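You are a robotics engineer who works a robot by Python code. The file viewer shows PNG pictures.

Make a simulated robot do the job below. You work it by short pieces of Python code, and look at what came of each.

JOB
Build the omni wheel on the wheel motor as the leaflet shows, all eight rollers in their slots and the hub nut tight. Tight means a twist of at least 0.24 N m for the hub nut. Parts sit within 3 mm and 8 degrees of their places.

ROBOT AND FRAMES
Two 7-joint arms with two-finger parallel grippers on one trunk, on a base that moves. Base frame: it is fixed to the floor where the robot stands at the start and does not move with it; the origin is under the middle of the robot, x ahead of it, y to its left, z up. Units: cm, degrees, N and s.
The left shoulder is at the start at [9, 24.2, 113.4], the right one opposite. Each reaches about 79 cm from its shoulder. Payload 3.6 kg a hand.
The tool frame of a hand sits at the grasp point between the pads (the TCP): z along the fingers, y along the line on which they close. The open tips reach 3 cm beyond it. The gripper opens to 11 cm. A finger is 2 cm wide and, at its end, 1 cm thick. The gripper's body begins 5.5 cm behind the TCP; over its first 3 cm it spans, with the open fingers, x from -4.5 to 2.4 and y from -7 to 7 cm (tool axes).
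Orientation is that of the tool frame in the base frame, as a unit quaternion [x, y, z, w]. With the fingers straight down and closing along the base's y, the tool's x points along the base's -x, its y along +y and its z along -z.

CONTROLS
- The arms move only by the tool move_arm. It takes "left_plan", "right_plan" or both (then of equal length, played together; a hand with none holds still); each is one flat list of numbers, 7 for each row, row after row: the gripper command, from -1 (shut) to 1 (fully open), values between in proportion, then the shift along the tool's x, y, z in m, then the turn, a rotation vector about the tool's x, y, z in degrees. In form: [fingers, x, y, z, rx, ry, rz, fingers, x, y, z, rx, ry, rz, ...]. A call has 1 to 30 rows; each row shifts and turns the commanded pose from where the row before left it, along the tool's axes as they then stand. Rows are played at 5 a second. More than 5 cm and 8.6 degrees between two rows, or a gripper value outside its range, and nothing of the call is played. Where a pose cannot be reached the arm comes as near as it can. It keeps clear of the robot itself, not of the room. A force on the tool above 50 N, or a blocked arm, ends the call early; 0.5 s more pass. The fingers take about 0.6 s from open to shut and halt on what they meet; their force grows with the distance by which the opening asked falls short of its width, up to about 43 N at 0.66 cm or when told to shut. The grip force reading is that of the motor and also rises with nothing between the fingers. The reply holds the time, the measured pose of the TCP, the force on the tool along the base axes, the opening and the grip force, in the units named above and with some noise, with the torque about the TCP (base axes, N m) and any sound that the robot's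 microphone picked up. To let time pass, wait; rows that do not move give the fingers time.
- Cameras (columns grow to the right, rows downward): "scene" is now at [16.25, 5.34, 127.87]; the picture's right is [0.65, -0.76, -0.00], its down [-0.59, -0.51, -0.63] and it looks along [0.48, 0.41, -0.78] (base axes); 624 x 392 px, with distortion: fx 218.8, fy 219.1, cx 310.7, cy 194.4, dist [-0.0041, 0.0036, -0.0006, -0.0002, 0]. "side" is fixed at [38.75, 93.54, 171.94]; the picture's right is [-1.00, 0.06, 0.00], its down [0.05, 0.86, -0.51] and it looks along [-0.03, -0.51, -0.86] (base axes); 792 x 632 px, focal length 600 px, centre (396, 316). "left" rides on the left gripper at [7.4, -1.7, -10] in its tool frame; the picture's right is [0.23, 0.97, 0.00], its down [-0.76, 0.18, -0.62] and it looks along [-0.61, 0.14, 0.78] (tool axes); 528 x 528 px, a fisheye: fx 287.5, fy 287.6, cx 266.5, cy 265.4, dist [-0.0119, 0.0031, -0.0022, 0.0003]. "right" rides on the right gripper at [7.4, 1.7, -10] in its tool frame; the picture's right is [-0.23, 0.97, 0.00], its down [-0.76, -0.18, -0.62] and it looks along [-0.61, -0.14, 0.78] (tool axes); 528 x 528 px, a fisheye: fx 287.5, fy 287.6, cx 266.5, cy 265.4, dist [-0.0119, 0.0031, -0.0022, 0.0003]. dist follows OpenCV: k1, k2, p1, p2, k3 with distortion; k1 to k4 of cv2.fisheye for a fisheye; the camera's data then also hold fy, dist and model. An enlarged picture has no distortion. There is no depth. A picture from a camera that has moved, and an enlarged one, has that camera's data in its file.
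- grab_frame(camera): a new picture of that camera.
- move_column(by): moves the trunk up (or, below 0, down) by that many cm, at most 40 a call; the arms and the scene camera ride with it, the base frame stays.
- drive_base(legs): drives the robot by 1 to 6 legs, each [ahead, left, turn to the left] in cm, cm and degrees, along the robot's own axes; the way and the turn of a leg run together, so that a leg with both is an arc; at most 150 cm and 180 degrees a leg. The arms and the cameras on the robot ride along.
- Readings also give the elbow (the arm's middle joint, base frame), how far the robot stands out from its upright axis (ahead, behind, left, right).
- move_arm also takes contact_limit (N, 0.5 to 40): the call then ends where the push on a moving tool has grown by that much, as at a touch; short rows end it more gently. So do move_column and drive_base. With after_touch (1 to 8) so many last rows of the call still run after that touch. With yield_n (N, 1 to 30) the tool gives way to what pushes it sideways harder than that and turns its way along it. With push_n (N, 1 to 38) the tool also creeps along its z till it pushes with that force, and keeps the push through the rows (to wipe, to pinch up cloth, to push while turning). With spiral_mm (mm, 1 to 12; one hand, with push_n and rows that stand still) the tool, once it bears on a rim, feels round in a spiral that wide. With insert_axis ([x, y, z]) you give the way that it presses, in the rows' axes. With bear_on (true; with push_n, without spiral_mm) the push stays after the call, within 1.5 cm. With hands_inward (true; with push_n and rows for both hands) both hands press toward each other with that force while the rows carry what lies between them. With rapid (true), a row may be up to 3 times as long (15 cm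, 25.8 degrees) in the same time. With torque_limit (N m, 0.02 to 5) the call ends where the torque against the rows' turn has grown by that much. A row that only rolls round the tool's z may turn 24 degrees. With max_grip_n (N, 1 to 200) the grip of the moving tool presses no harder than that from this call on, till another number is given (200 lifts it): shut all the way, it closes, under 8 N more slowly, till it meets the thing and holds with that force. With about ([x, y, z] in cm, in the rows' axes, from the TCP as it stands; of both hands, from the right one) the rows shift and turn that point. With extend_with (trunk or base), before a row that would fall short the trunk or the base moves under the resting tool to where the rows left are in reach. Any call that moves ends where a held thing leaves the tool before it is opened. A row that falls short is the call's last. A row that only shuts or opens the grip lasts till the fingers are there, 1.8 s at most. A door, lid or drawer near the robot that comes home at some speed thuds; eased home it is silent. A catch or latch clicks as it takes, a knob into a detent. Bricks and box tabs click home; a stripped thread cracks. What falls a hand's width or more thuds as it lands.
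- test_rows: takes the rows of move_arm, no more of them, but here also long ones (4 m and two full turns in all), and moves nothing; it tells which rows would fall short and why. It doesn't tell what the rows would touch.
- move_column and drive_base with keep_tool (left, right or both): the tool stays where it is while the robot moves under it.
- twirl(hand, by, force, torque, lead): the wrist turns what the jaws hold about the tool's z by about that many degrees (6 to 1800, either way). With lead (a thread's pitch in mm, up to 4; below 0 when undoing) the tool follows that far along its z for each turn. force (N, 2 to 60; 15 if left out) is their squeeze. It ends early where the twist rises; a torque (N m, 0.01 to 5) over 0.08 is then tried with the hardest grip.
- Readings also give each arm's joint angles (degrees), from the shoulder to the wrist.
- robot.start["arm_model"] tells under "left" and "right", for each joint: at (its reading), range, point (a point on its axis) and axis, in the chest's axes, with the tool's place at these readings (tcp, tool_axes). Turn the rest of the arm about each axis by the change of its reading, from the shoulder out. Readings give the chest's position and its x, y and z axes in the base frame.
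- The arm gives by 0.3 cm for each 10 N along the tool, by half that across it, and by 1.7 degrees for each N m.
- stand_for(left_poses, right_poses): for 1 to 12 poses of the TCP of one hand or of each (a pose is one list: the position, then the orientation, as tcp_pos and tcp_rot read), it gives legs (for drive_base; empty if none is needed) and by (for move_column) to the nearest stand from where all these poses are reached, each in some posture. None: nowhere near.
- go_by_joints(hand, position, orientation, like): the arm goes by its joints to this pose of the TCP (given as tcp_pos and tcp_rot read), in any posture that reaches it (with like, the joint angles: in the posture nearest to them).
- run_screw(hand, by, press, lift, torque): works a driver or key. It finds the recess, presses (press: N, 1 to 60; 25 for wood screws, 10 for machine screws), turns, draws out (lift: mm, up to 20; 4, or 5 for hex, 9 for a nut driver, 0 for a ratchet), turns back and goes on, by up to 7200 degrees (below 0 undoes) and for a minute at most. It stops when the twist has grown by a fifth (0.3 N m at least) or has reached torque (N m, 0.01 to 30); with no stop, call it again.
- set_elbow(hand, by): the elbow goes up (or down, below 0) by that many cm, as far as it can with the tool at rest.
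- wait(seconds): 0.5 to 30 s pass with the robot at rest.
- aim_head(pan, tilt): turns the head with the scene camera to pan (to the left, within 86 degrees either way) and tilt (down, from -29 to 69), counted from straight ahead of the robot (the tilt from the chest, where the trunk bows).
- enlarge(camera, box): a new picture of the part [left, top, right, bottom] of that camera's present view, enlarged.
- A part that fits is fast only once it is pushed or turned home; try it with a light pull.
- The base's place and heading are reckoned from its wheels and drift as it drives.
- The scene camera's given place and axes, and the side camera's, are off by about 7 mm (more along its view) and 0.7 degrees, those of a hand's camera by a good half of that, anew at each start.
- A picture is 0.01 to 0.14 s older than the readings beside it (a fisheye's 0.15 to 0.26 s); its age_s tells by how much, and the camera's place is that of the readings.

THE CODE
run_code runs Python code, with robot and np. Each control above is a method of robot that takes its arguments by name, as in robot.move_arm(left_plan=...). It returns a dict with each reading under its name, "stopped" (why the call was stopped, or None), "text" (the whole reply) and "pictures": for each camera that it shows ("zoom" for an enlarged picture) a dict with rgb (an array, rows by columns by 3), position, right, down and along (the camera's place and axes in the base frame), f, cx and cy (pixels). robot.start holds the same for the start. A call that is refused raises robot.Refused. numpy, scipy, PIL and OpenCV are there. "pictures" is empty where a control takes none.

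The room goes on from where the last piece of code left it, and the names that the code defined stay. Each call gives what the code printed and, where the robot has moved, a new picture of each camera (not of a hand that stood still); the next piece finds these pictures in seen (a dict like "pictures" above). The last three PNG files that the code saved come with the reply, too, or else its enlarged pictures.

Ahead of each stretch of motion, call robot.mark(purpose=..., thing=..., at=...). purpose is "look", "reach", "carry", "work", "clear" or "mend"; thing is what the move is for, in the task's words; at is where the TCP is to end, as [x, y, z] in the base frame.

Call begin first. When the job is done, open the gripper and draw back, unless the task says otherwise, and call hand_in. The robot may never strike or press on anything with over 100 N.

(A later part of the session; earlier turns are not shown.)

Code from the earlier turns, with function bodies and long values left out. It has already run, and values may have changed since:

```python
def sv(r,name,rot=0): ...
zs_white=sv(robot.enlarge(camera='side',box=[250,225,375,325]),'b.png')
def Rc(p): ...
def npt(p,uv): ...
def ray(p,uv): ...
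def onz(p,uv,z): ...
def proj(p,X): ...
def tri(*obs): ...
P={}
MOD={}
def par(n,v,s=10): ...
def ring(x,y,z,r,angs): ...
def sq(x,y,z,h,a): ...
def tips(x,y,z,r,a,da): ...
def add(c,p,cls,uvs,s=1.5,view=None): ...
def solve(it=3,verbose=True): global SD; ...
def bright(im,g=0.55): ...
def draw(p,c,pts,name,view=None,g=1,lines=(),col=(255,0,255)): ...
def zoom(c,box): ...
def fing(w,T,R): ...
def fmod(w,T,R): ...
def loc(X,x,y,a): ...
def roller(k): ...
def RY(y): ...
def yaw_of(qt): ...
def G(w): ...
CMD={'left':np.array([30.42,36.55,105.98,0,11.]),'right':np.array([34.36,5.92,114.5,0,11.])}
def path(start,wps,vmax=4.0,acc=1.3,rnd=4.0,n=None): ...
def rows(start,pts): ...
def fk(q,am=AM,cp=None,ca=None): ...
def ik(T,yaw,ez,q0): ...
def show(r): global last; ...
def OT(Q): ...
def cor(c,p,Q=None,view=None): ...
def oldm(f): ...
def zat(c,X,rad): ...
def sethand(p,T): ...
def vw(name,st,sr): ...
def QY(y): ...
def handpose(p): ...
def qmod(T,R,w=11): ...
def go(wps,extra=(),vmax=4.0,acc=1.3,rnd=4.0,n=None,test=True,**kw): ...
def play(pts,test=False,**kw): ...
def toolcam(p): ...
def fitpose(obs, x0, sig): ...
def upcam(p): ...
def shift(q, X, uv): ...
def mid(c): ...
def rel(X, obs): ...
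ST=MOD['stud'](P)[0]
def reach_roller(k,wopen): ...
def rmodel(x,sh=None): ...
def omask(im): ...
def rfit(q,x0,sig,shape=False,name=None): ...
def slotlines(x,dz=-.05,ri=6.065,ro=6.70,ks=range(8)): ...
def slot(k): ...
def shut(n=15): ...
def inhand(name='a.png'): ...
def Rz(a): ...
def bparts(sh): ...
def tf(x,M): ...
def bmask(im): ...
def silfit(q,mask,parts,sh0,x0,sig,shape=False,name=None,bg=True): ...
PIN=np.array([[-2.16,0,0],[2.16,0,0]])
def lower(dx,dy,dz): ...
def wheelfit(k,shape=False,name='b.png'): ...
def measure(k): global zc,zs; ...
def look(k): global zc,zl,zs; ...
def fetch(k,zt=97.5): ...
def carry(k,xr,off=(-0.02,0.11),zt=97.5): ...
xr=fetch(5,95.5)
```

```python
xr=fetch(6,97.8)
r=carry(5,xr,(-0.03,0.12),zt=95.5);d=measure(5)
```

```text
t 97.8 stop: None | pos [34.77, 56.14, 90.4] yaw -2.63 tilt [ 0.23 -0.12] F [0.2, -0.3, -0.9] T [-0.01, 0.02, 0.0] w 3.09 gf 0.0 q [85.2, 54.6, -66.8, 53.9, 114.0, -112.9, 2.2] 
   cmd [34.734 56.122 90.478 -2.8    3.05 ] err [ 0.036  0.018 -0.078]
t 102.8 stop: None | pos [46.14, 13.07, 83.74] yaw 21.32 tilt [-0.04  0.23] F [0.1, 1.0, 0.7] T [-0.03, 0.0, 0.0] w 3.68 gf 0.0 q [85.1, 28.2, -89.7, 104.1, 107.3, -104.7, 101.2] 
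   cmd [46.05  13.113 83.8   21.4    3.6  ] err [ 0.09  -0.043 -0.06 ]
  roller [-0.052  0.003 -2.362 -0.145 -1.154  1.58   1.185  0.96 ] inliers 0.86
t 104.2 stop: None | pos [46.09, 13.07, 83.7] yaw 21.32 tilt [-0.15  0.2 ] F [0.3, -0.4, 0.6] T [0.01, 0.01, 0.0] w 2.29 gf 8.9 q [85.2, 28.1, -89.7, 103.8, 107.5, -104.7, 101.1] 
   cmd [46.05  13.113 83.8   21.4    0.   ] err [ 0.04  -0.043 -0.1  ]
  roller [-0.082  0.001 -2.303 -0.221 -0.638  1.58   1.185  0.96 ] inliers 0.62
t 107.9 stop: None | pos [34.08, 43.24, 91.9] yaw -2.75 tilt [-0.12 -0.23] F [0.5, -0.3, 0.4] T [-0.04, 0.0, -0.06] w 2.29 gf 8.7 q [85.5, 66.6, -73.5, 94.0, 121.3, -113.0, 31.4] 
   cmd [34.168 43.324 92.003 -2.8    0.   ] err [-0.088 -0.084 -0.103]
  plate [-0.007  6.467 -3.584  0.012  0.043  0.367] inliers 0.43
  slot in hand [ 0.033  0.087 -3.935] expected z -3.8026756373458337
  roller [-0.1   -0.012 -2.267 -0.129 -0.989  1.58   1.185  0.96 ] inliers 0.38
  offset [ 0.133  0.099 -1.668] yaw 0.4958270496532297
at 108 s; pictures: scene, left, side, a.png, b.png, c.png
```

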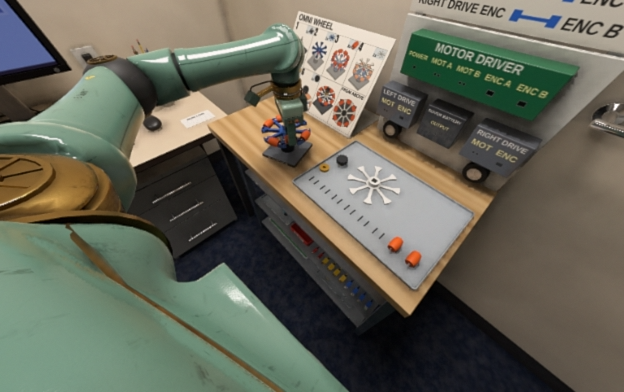

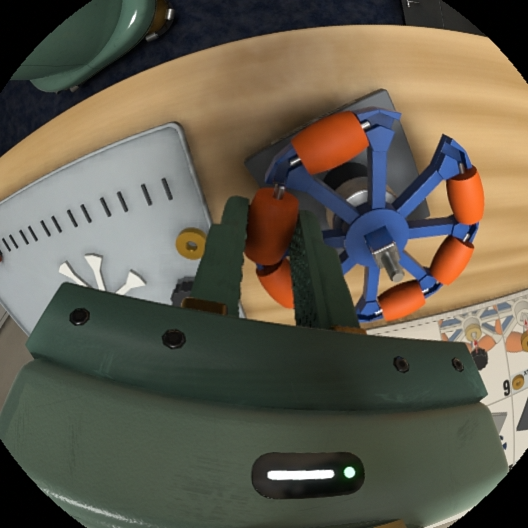

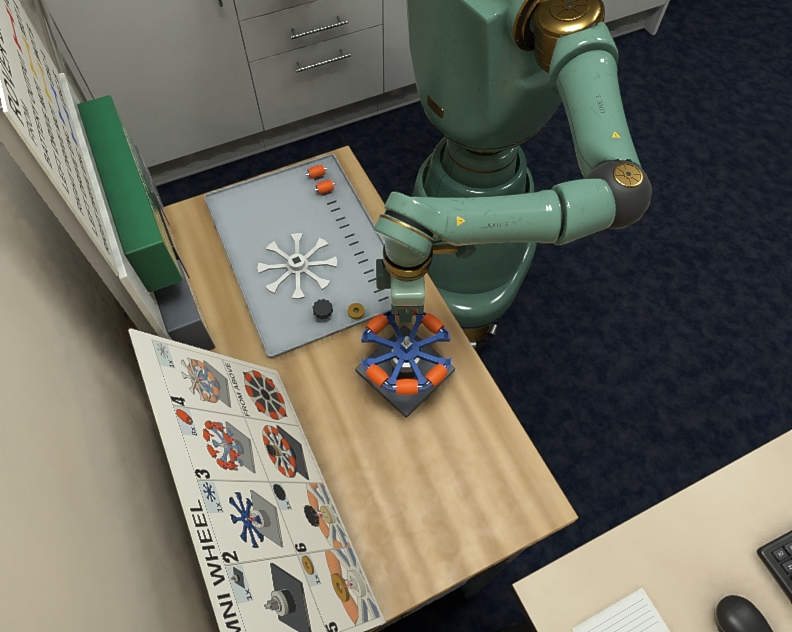

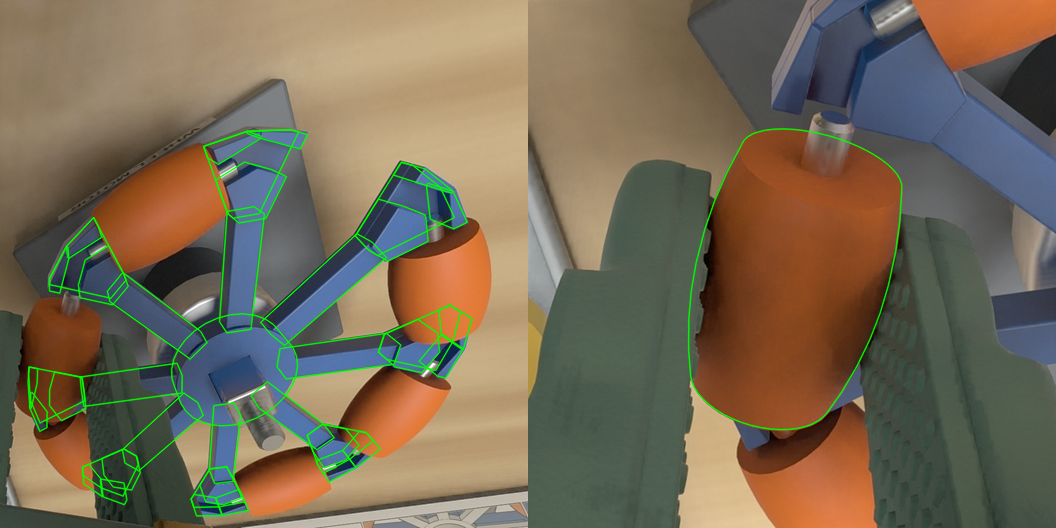

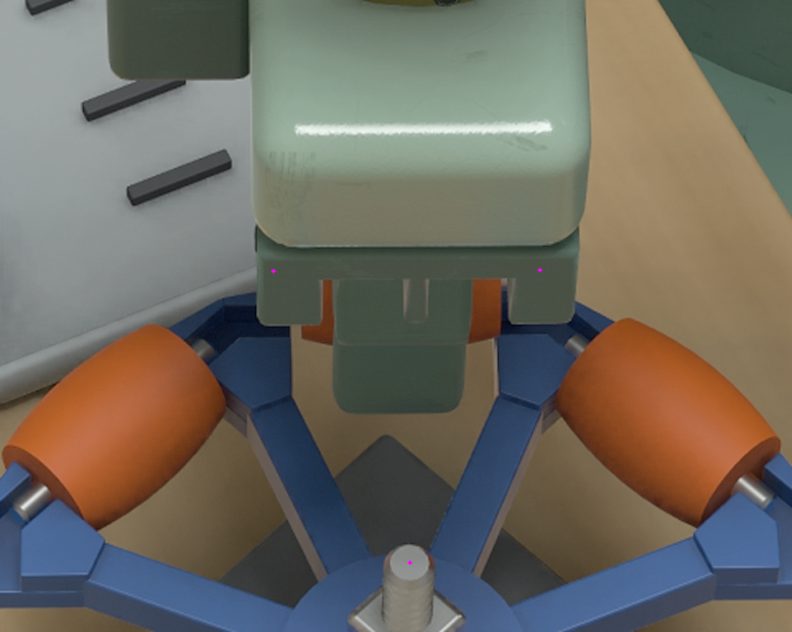

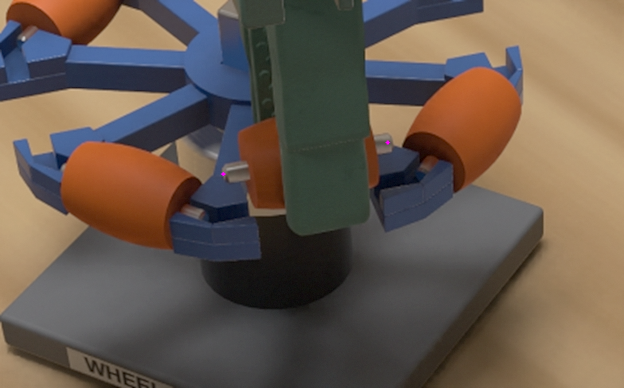

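```python
r=lower(0.06,0.08,1.52);look(5)
```

```text
t 109.4 stop: None | pos [34.36, 43.32, 90.47] yaw -2.75 tilt [-0.12 -0.23] F [0.6, 0.5, 0.0] T [0.0, 0.03, -0.01] w 2.29 gf 8.6 q [83.4, 66.1, -73.4, 93.4, 118.9, -110.4, 29.8] 
   cmd [34.232 43.401 90.483 -2.8    0.   ] err [ 0.128 -0.081 -0.013]
at 109 s; pictures: scene, left, side, a.png
```

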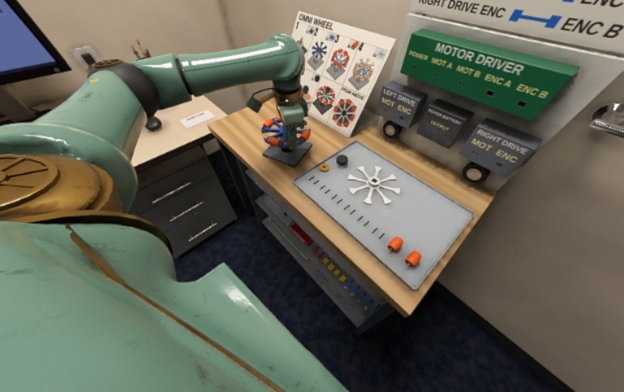

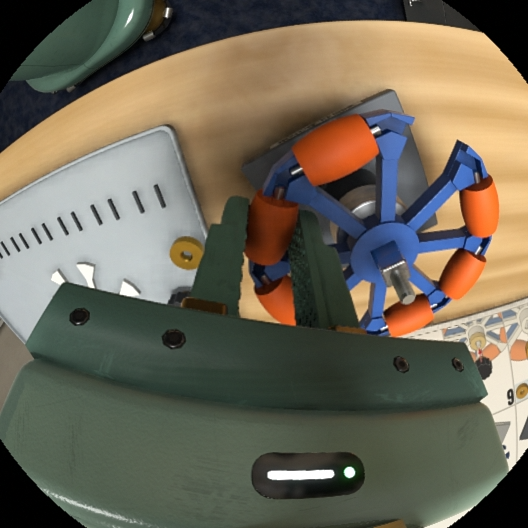

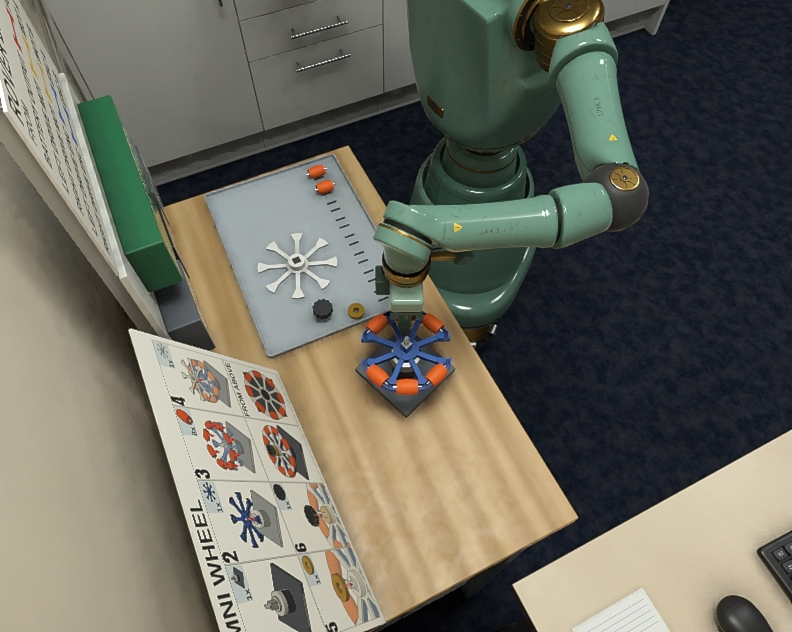

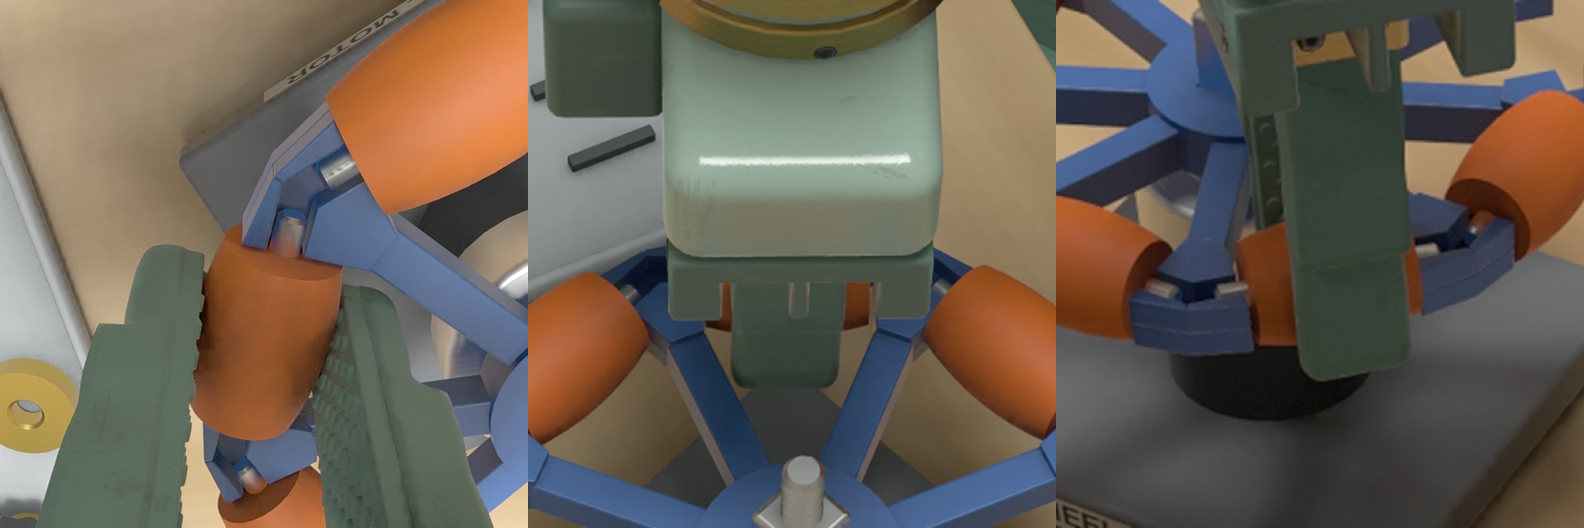

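```python
xr=fetch(7,95.5)
r=carry(3,xr,(-0.02,0.12),zt=96);d=measure(3)
```

```text
t 110.1 stop: None | pos [34.3, 43.35, 90.5] yaw -2.75 tilt [-0.12 -0.23] F [0.0, -0.7, -0.5] T [0.02, 0.02, -0.01] w 3.07 gf 0.0 q [83.4, 66.3, -73.4, 93.5, 118.9, -110.4, 29.8] 
   cmd [34.232 43.401 90.483 -2.8    3.05 ] err [ 0.068 -0.051  0.017]
t 114.6 stop: None | pos [47.74, 8.76, 83.72] yaw 21.32 tilt [-0.18 -0.27] F [0.1, 0.2, 0.0] T [0.0, 0.04, 0.0] w 3.68 gf 0.0 q [86.4, 20.8, -91.7, 100.5, 107.6, -103.5, 104.9] 
   cmd [47.72   8.838 83.8   21.4    3.6  ] err [ 0.02  -0.078 -0.08 ]
  roller [ 0.009 -0.02  -2.351 -0.209 -1.2    1.58   1.185  0.96 ] inliers 0.85
t 115.9 stop: None | pos [47.78, 8.76, 83.76] yaw 21.20 tilt [-0.3  -0.29] F [-0.6, -0.4, 2.0] T [0.03, 0.02, 0.0] w 2.26 gf 8.7 q [86.4, 20.7, -91.7, 100.3, 107.9, -103.6, 104.7] 
   cmd [47.72   8.838 83.8   21.4    0.   ] err [ 0.06  -0.078 -0.04 ]
  roller [-0.036 -0.002 -2.301 -0.483 -0.675  1.58   1.185  0.96 ] inliers 0.52
t 120.6 stop: None | pos [28.21, 50.03, 91.99] yaw 87.00 tilt [-0.08  0.08] F [0.4, -0.2, -0.2] T [0.01, -0.07, 0.0] w 2.26 gf 8.9 q [97.3, 75.0, -89.3, 87.4, 122.1, -104.9, 103.3] 
   cmd [28.059 50.07  92.001 87.2    0.   ] err [ 0.151 -0.04  -0.011]
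  plate [-0.037 -6.299 -3.646  0.072  0.344  0.688] inliers 0.51
  slot in hand [-0.116  0.081 -3.987] expected z -3.8013219690735895
  roller [-0.053 -0.012 -2.269 -0.352 -1.047  1.58   1.185  0.96 ] inliers 0.47
  offset [-0.063  0.093 -1.718] yaw 1.0401402070087213
at 121 s; pictures: scene, left, side, a.png, b.png, c.png
```

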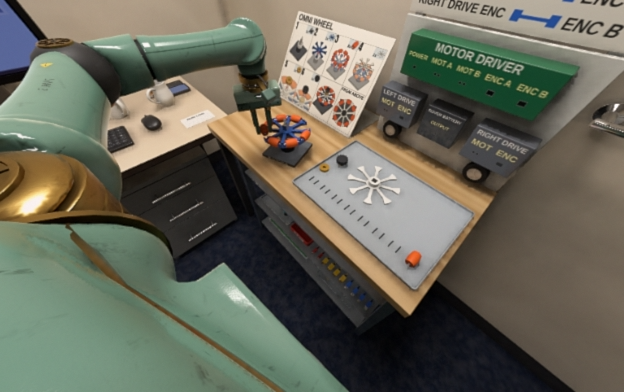

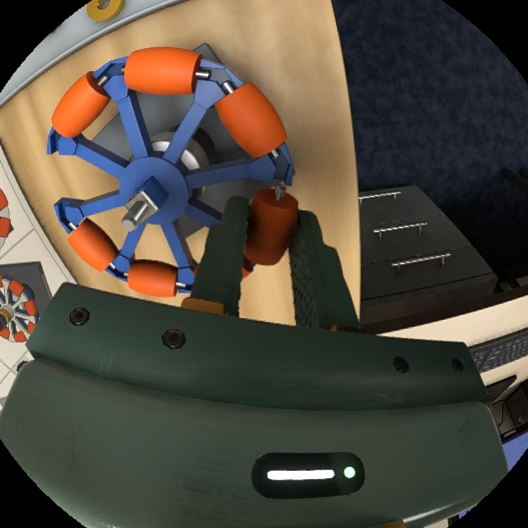

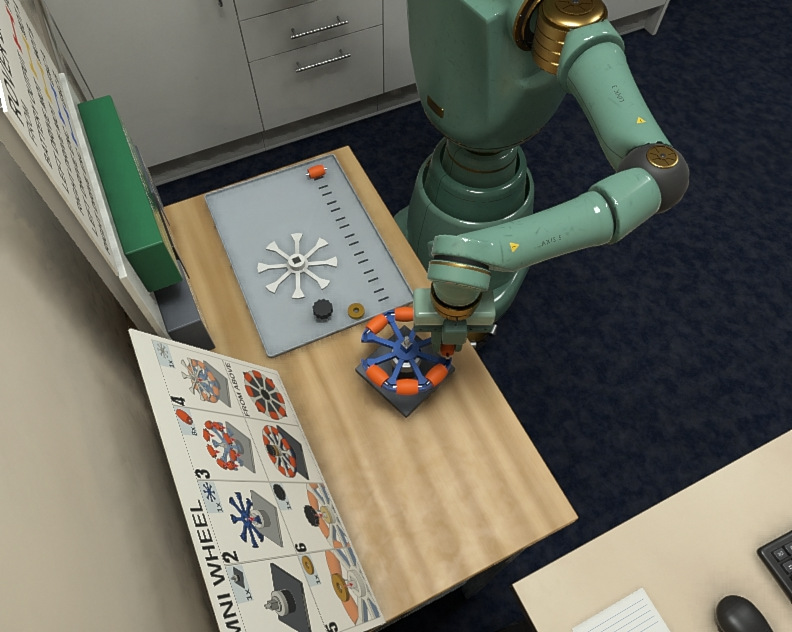

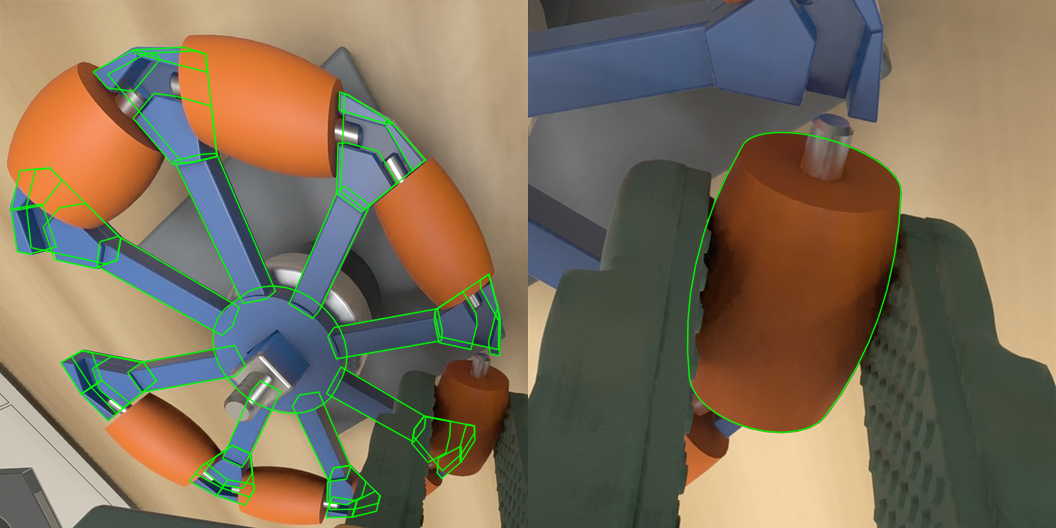

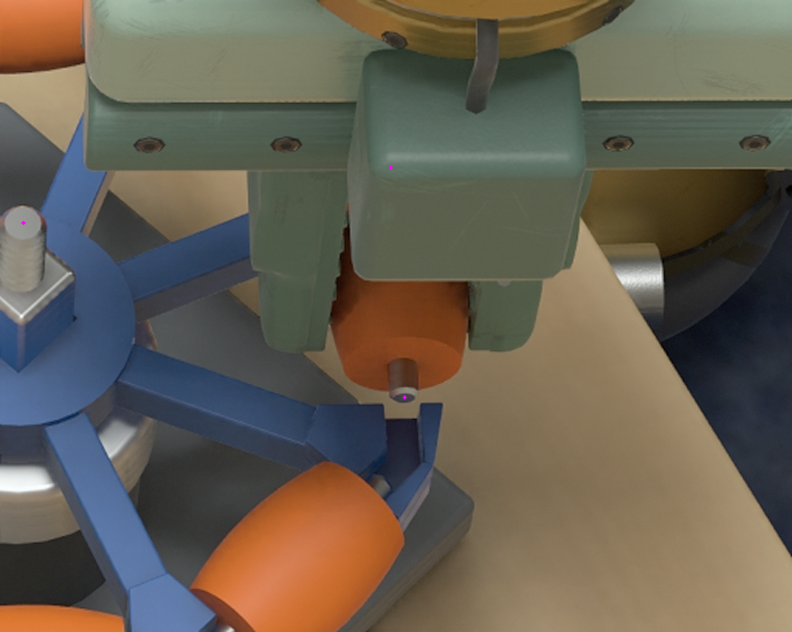

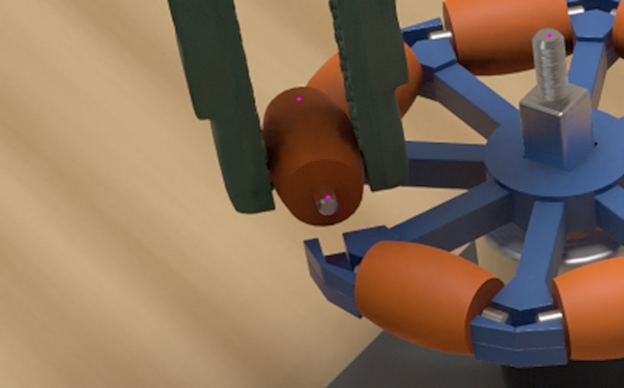

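```python
r=lower(-0.02,0.08,1.52);look(3)
```

```text
t 122.0 stop: None | pos [28.02, 49.94, 90.51] yaw 87.08 tilt [0.08 0.08] F [-0.3, -0.5, -0.5] T [-0.02, 0.05, -0.04] w 2.26 gf 8.5 q [95.4, 74.9, -89.6, 87.3, 120.3, -102.0, 101.8] 
   cmd [27.978 50.054 90.481 87.2    0.   ] err [ 0.042 -0.114  0.029]
at 122 s; pictures: scene, left, side, a.png
```

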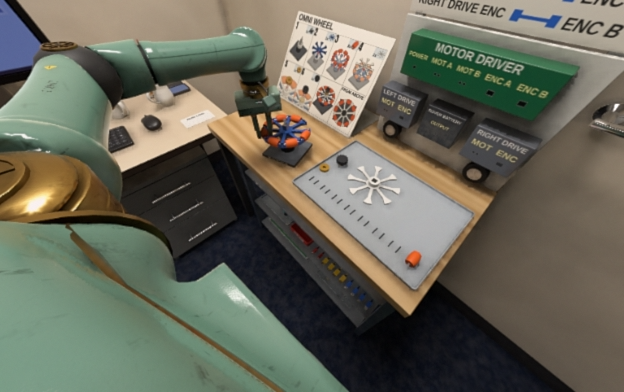

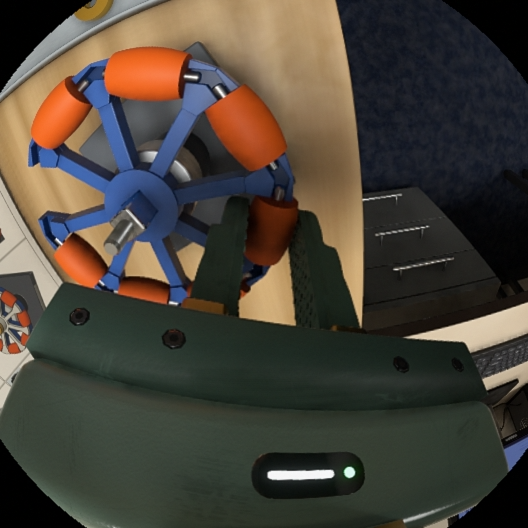

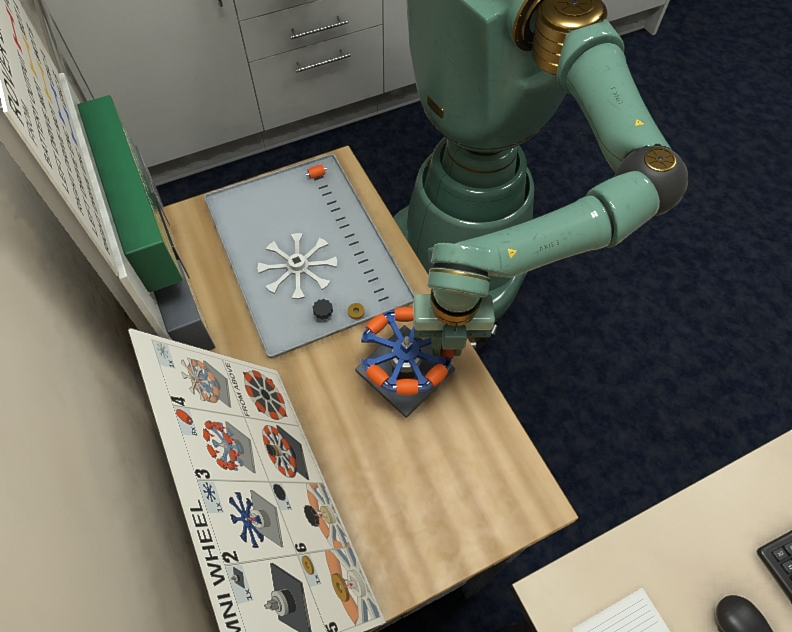

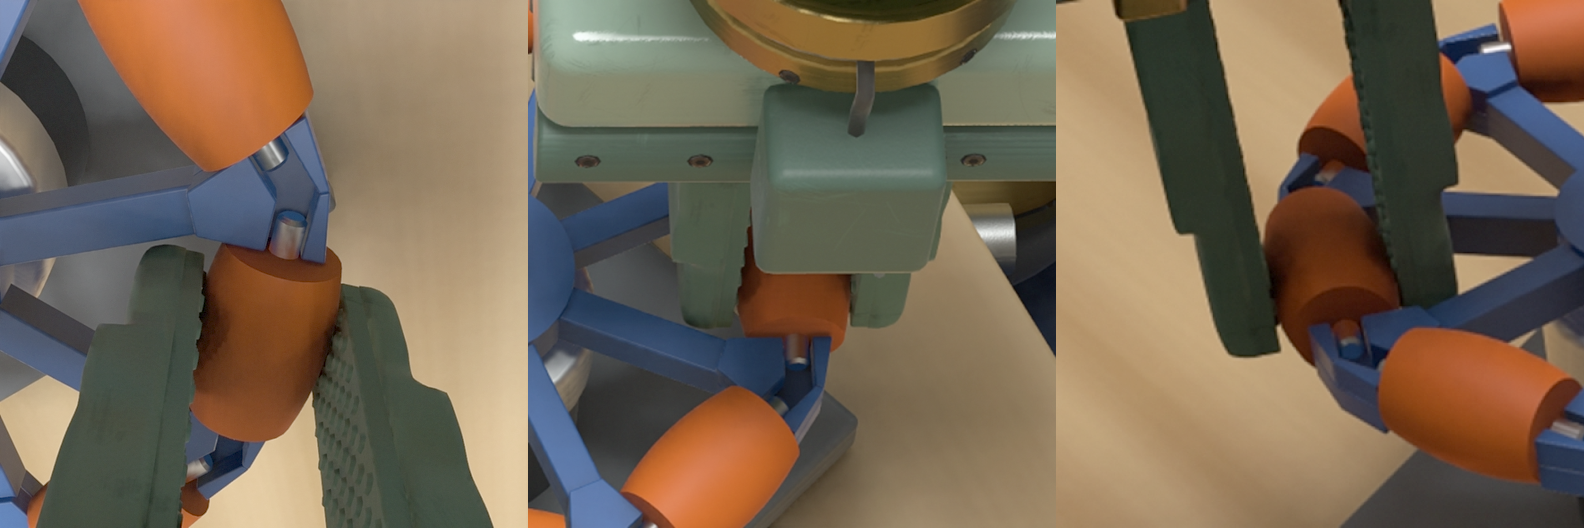

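```python
xr=fetch(8,96.5)
r=carry(7,xr,(-0.06,0.15),zt=96);d=measure(7)
```

```text
t 122.7 stop: None | pos [27.98, 49.91, 90.5] yaw 87.00 tilt [-0.08  0.08] F [0.0, -0.4, -0.4] T [0.01, 0.01, -0.02] w 3.06 gf 0.0 q [95.3, 75.0, -89.6, 87.4, 120.3, -101.9, 101.8] 
   cmd [27.978 50.054 90.481 87.2    3.05 ] err [ 0.002 -0.144  0.019]
t 128.0 stop: None | pos [49.5, 4.61, 83.67] yaw 21.56 tilt [ 0.04 -0.23] F [0.0, 0.0, 0.5] T [0.02, -0.01, 0.01] w 3.68 gf 0.0 q [86.1, 13.1, -91.6, 95.8, 107.7, -104.4, 108.4] 
   cmd [49.412  4.602 83.8   21.4    3.6  ] err [ 0.088  0.008 -0.13 ]
  roller [-0.007 -0.084 -2.299 -0.509 -1.218  1.58   1.185  0.96 ] inliers 0.82
t 129.3 stop: None | pos [49.5, 4.48, 83.84] yaw 21.56 tilt [ 0.06 -0.34] F [1.9, -1.6, 1.7] T [-0.02, -0.04, -0.03] w 2.29 gf 5.3 q [86.2, 13.1, -91.6, 95.8, 107.9, -104.3, 108.3] 
   cmd [49.412  4.602 83.8   21.4    0.   ] err [ 0.088 -0.122  0.04 ]
  roller [-0.096 -0.008 -2.308 -0.645 -0.82   1.58   1.185  0.96 ] inliers 0.5
t 134.0 stop: None | pos [40.73, 49.3, 91.92] yaw 87.32 tilt [0.   0.16] F [-0.6, -0.2, 0.0] T [0.0, -0.05, -0.01] w 2.29 gf 5.7 q [97.3, 51.3, -87.8, 63.7, 122.0, -106.9, 104.3] 
   cmd [40.759 49.492 92.008 87.2    0.   ] err [-0.029 -0.192 -0.088]
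  plate [-0.296  6.213 -3.133  0.365  0.596  1.507] inliers 0.13
  slot in hand [-0.132 -0.163 -3.525] expected z -3.8078639614978074
  roller [-0.105 -0.007 -2.286 -0.321 -0.715  1.58   1.185  0.96 ] inliers 0.37
  offset [-0.027 -0.156 -1.239] yaw 1.828033333636025
at 134 s; pictures: scene, left, side, a.png, b.png, c.png
```

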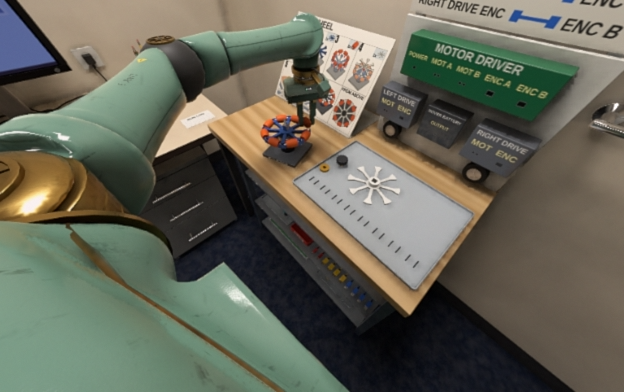

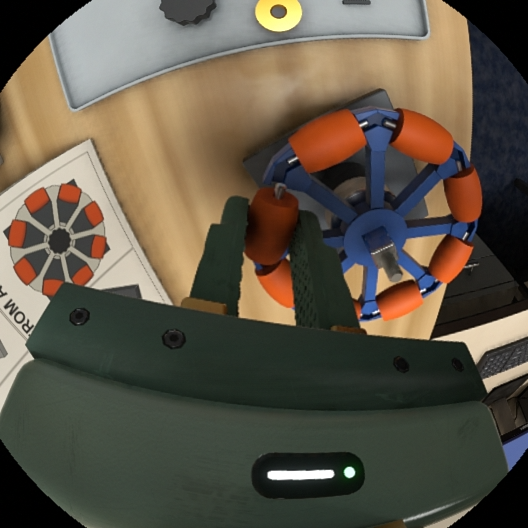

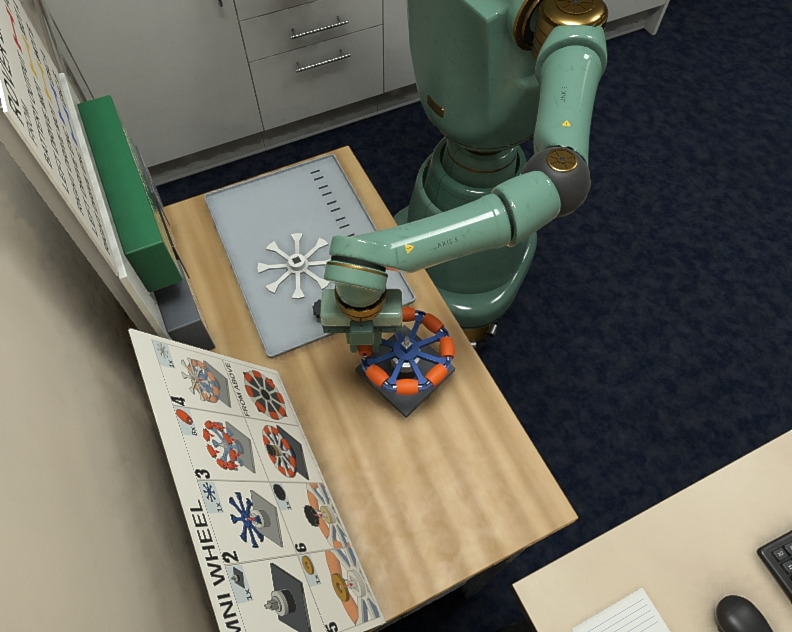

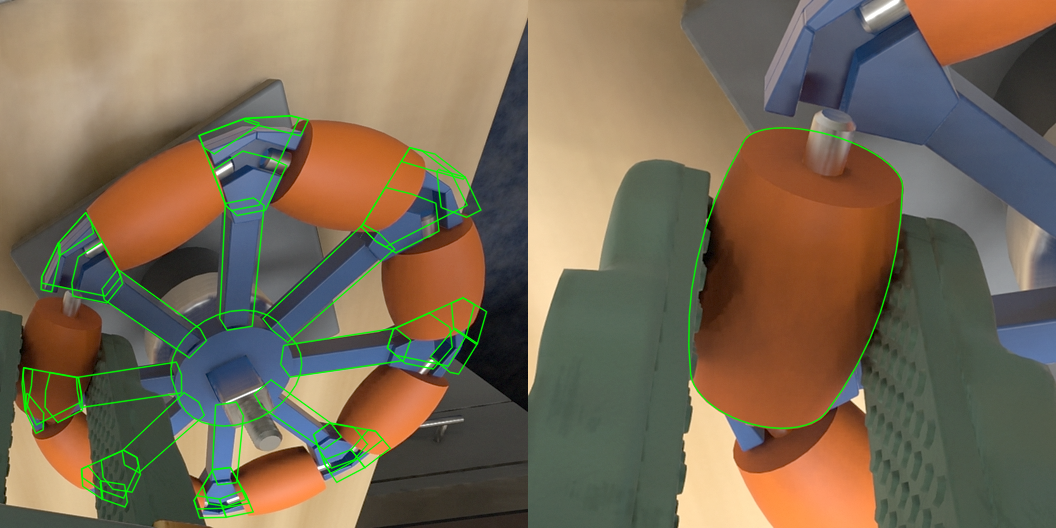

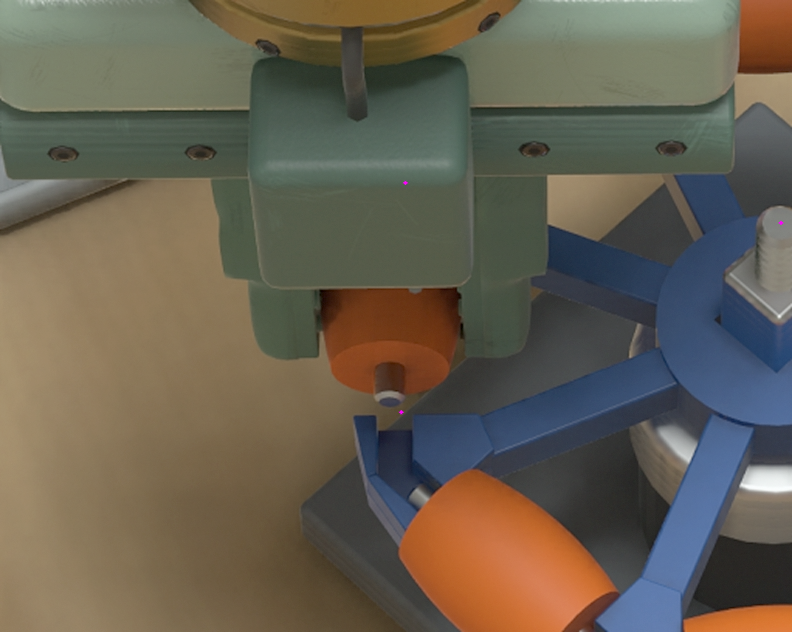

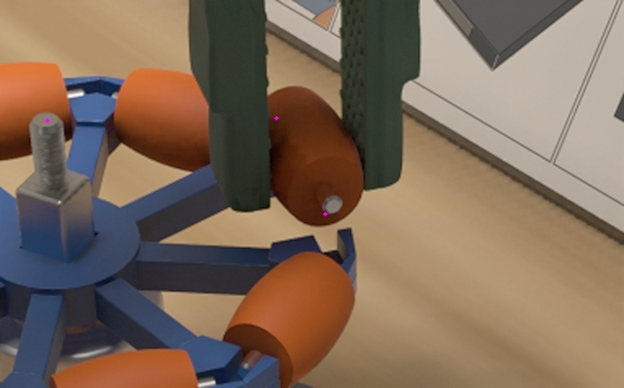

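```python
qs=cor('side',zs);qc=shift(cor('scene',zc),ST[None],[(46,121)])
x=fitpose([(qs,PIN[1:],[(389,402)]),(qc,PIN[:1],[(333,205)])],[*slot(7)[0],89.7,0,0,87],[1,1,1,.3,.3,1]);print(Rz(-87)@(np.r_[slot(7)[0],88.2]-x[:3]))
z=zoom('left',[205,160,335,290]);print([onz(upcam(z),uu,88.5-x[2]-2.28) for uu in [(238,109),(267,115),(313,123)]])
```

```text
shift [-0.976  0.788]
  fit [40.866 49.218 89.696 -0.005  0.    87.373] sd [0.018 0.022 0.028 0.3   0.3   0.439] rms 0.108
[ 0.025  0.047 -1.496]
[array([-1.724, -0.69 , -3.476]), array([-1.731, -0.324, -3.476]), array([-1.761,  0.257, -3.476])]
at 134 s; pictures: 293_zoom.png
```

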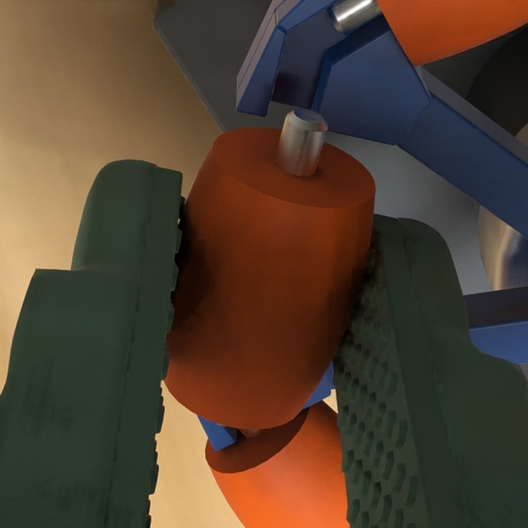

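```python
r=lower(0.04,0.01,1.51);look(7)
```

```text
t 135.5 stop: None | pos [40.84, 49.47, 90.5] yaw 87.32 tilt [0.   0.16] F [0.0, -0.3, 0.5] T [-0.03, 0.03, -0.05] w 2.29 gf 4.8 q [95.4, 51.2, -87.6, 63.3, 120.5, -104.6, 103.0] 
   cmd [40.751 49.533 90.498 87.2    0.   ] err [ 0.089 -0.063  0.002]
at 136 s; pictures: scene, left, side, a.png
```

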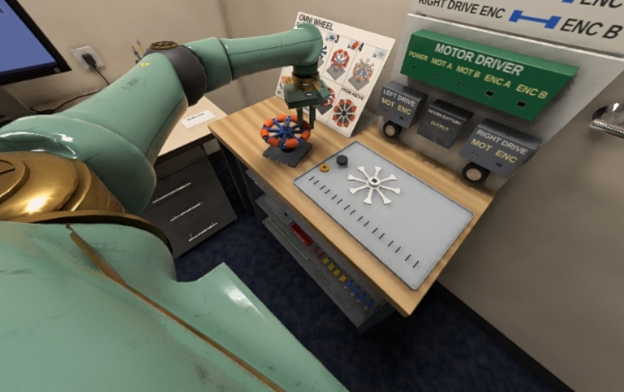

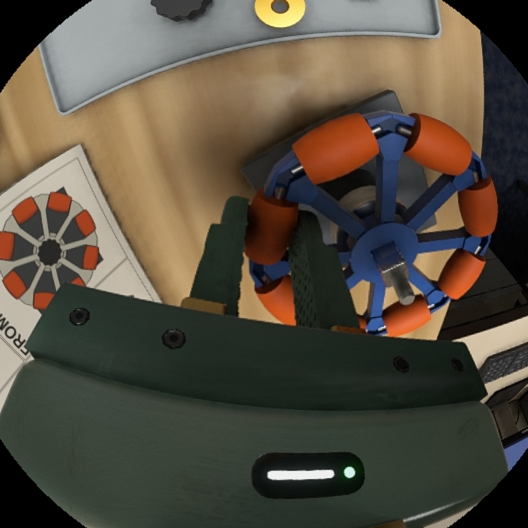

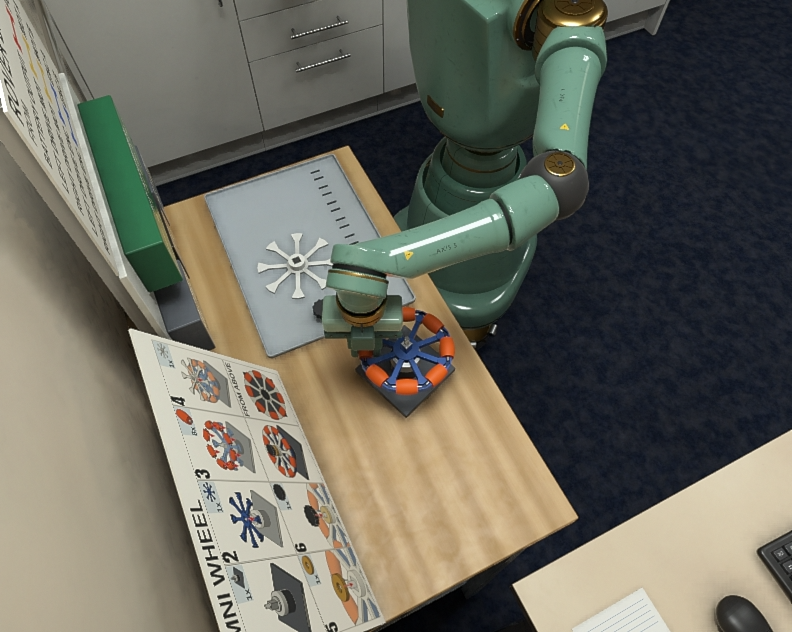

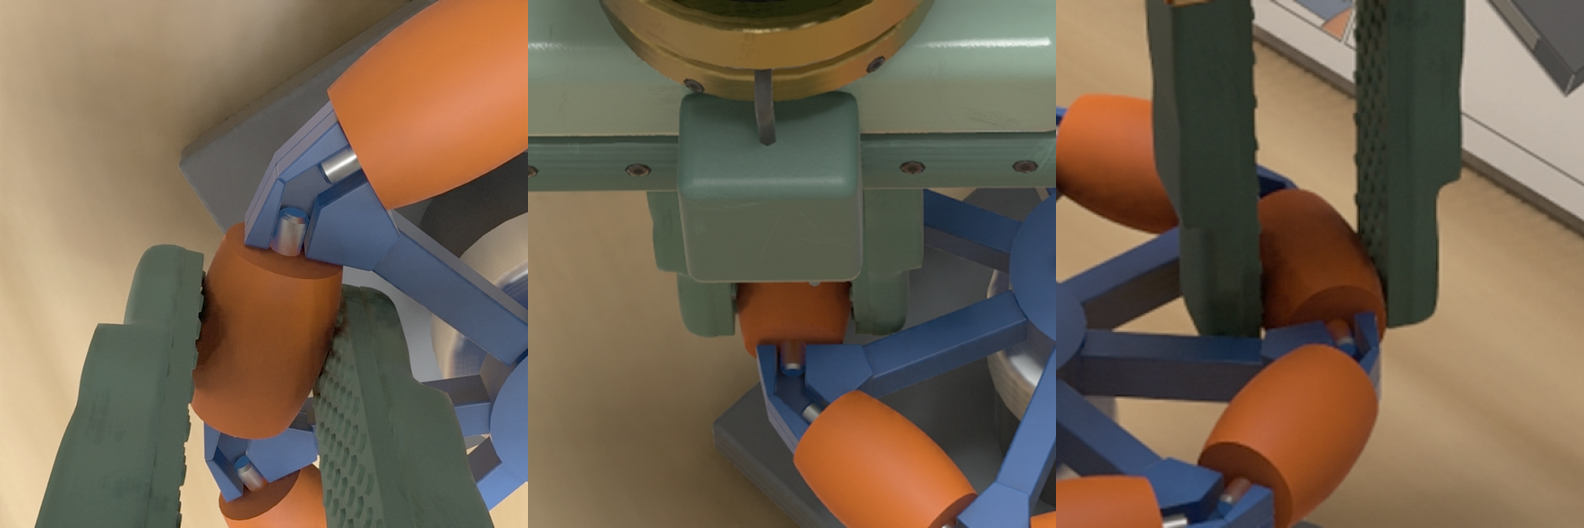

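```python
zz=zoom('side',[250,225,375,325]);draw(zz,'side',np.r_[MOD['whole'](P),MOD['wtip'](P)],'c.png')
print('white plate change',np.abs(zz['rgb'][170:290,230:360].astype(float).mean(2)/zz['rgb'][170:290,230:360].mean()-zs_white['rgb'][170:290,230:360].astype(float).mean(2)/zs_white['rgb'][170:290,230:360].mean()).mean())
c=CMD['left'].copy();c[4]=3.05
robot.mark(purpose='clear',thing='roller',at=[round(c[0],1),round(c[1],1),round(c[2],1)]);play([c])
x,y=P['wx']-.04,P['wy']+.06
robot.mark(purpose='reach',thing='white cover plate',at=[round(x,1),round(y,1),84.0])
e=[x,y,84.0,P['wa'],4.6]
r=go([[c[0],c[1],95.5,c[3],3.05],[x,y,95,P['wa'],4.6],[x,y,84.2,P['wa'],4.6]],extra=[e],vmax=3.5,acc=.9,rnd=[(2.2,5),(5,6)])
z=zoom('left',[205,160,335,290]);draw(z,'left',[],'a.png',g=.8)
zs=zoom('side',[340,298,472,404]);draw(zs,'side',[],'b.png',g=.7)
for k in range(8):
    s,ps=slot(k);x_=rfit(cor('side',zs),[*s,88.2,ps,0],[1,1,.01,10,5]);print(k,Rz(-ps)@(x_[:3]-np.r_[s,88.2]),x_[3]-ps)
```

```text
white plate change 0.018746529058490977
t 136.2 stop: None | pos [40.81, 49.37, 90.53] yaw 87.32 tilt [0.   0.16] F [-0.4, -0.6, -0.2] T [-0.01, 0.04, 0.0] w 3.09 gf 0.2 q [95.4, 51.0, -87.6, 63.1, 120.5, -104.7, 103.0] 
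   cmd [40.751 49.533 90.498 87.2    3.05 ] err [ 0.059 -0.163  0.032]
t 139.9 stop: None | pos [52.82, 26.96, 84.12] yaw 24.96 tilt [ 0.16 -0.2 ] F [-0.2, -0.2, -0.5] T [0.0, -0.03, 0.03] w 4.49 gf 0.1 q [85.4, 28.4, -83.1, 74.1, 109.1, -103.1, 73.2] 
   cmd [52.863 27.052 84.    24.841  4.6  ] err [-0.043 -0.092  0.12 ]
  roller [ 39.204  53.854  88.2   -46.041  -4.329   1.58    1.185   0.96 ] inliers 0.76
0 [0.005 0.013 0.   ] 1.958831225506792
  roller [34.825 55.995 88.2   -2.02  -1.317  1.58   1.185  0.96 ] inliers 0.76
1 [0.039 0.046 0.   ] 0.9804778916114669
  roller [30.208 54.331 88.2   42.     2.506  1.58   1.185  0.96 ] inliers 0.8
2 [ 0.026 -0.011  0.   ] -6.213049742598287e-05
  roller [28.052 49.842 88.2   87.199  0.353  1.58   1.185  0.96 ] inliers 0.8
3 [-0.073  0.023 -0.   ] 0.19883562028719837
  roller [ 29.858  45.243  88.2   -46.308  -2.995   1.58    1.185   0.96 ] inliers 0.82
4 [ 0.15   0.066 -0.   ] 1.6924331350986108
  roller [34.199 43.233 88.2   -2.512 -0.542  1.58   1.185  0.96 ] inliers 0.95
5 [0.081 0.029 0.   ] 0.48827505625101786
  roller [38.812 44.836 88.2   40.887  1.098  1.58   1.185  0.96 ] inliers 0.76
6 [ 0.067 -0.064 -0.   ] -1.1129384129615332
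  roller [40.784 49.242 88.2   86.628  1.462  1.58   1.185  0.96 ] inliers 0.79
7 [-0.006  0.037  0.   ] -0.3724245463569389
at 140 s; pictures: scene, left, side, c.png, a.png, b.png
```

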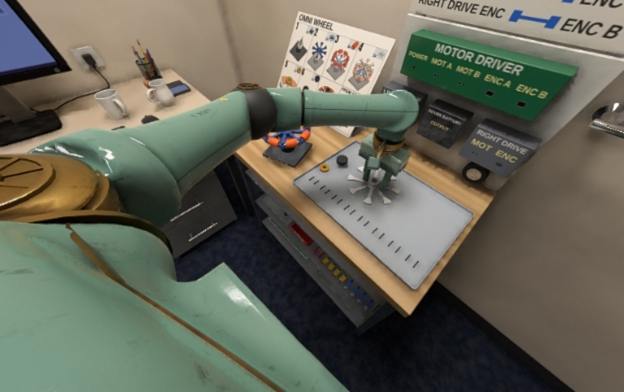

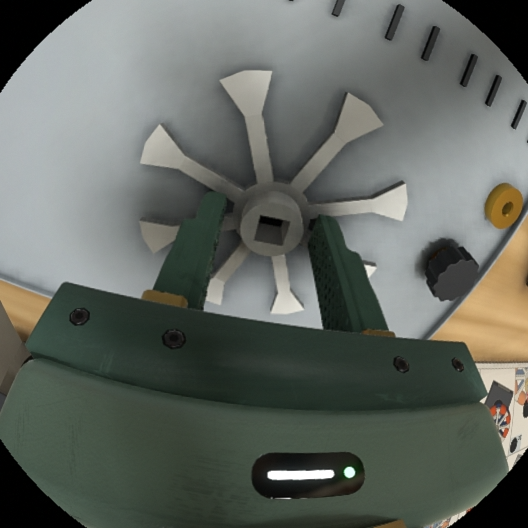

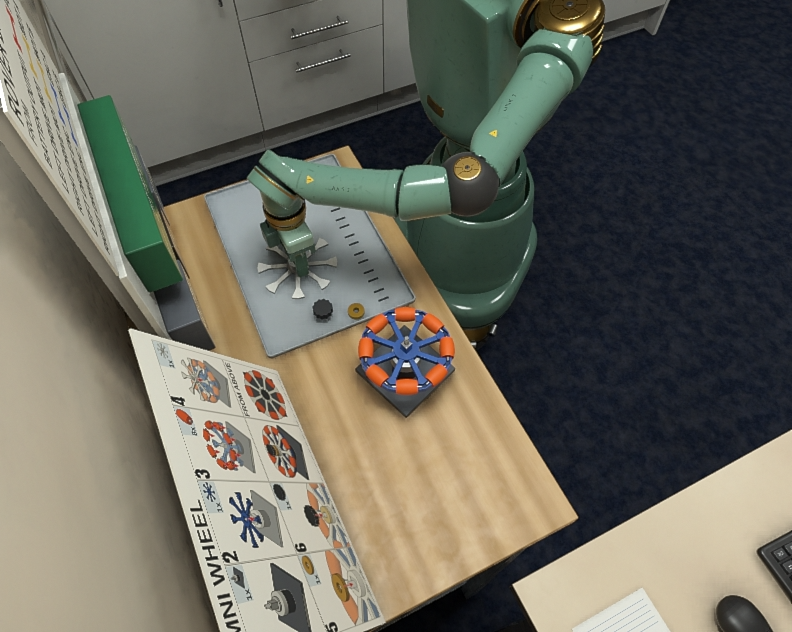

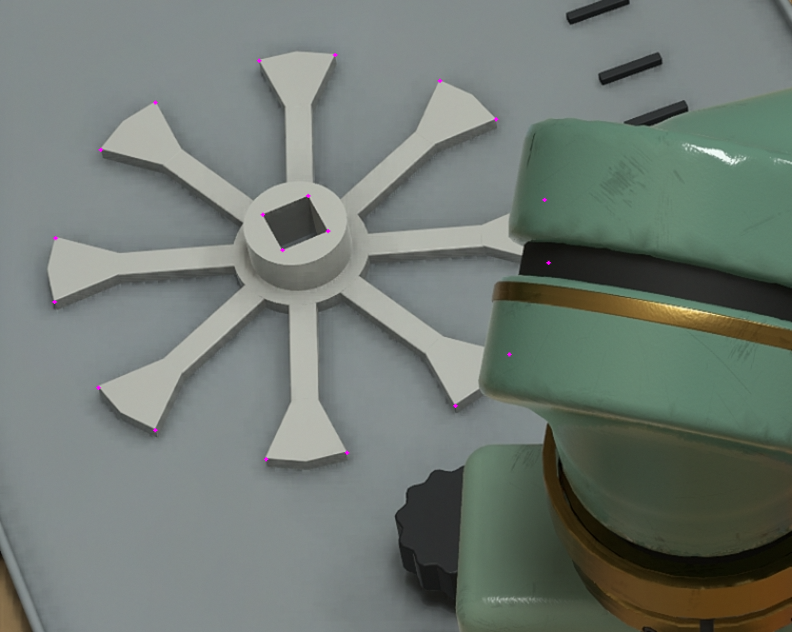

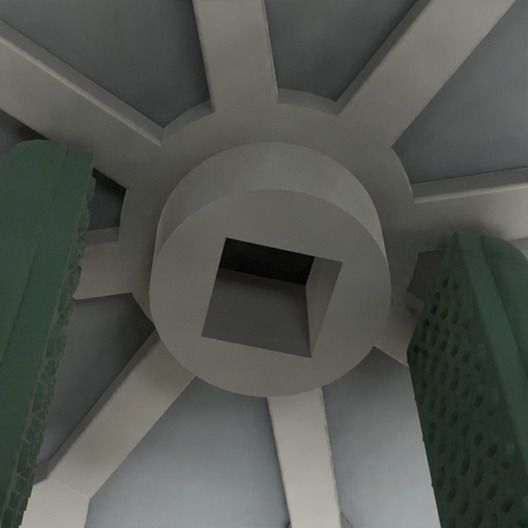

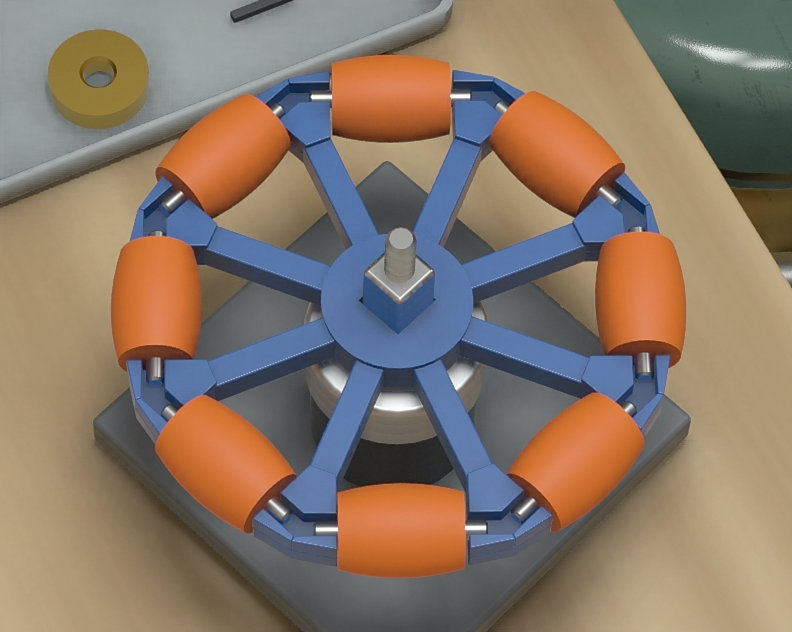

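```python
WH=sq(0,0,0,P['wh'],0);WT=tips(0,0,P['wzt']-P['wzh'],P['wr'],0,P['wda'])
fitpose([(upcam(z),WH,[(226,238),(343,262),(310,358),(201,335)])],[0,0,-1.9,0,0,0],[1,1,.1,.3,.3,2])
r=shut(7.5)
z=zoom('left',[205,160,335,290]);draw(z,'left',[],'a.png',g=.7)
z2=zoom('left',[130,110,430,350]);draw(z2,'left',[],'b.png',g=.8)
```

```text
fit [-0.049  0.107 -1.967 -0.011  0.055 -0.456] sd [0.042 0.014 0.071 0.294 0.294 0.454] rms 0.528
t 141.3 stop: None | pos [52.87, 26.91, 84.12] yaw 25.07 tilt [ 0.05 -0.22] F [0.0, 0.6, 0.0] T [-0.01, -0.04, 0.0] w 2.96 gf 11.1 q [85.5, 28.2, -83.1, 73.9, 109.3, -103.2, 73.2] 
   cmd [52.863 27.052 84.    24.841  0.   ] err [ 0.007 -0.142  0.12 ]
at 141 s; pictures: scene, left, side, a.png, b.png
```

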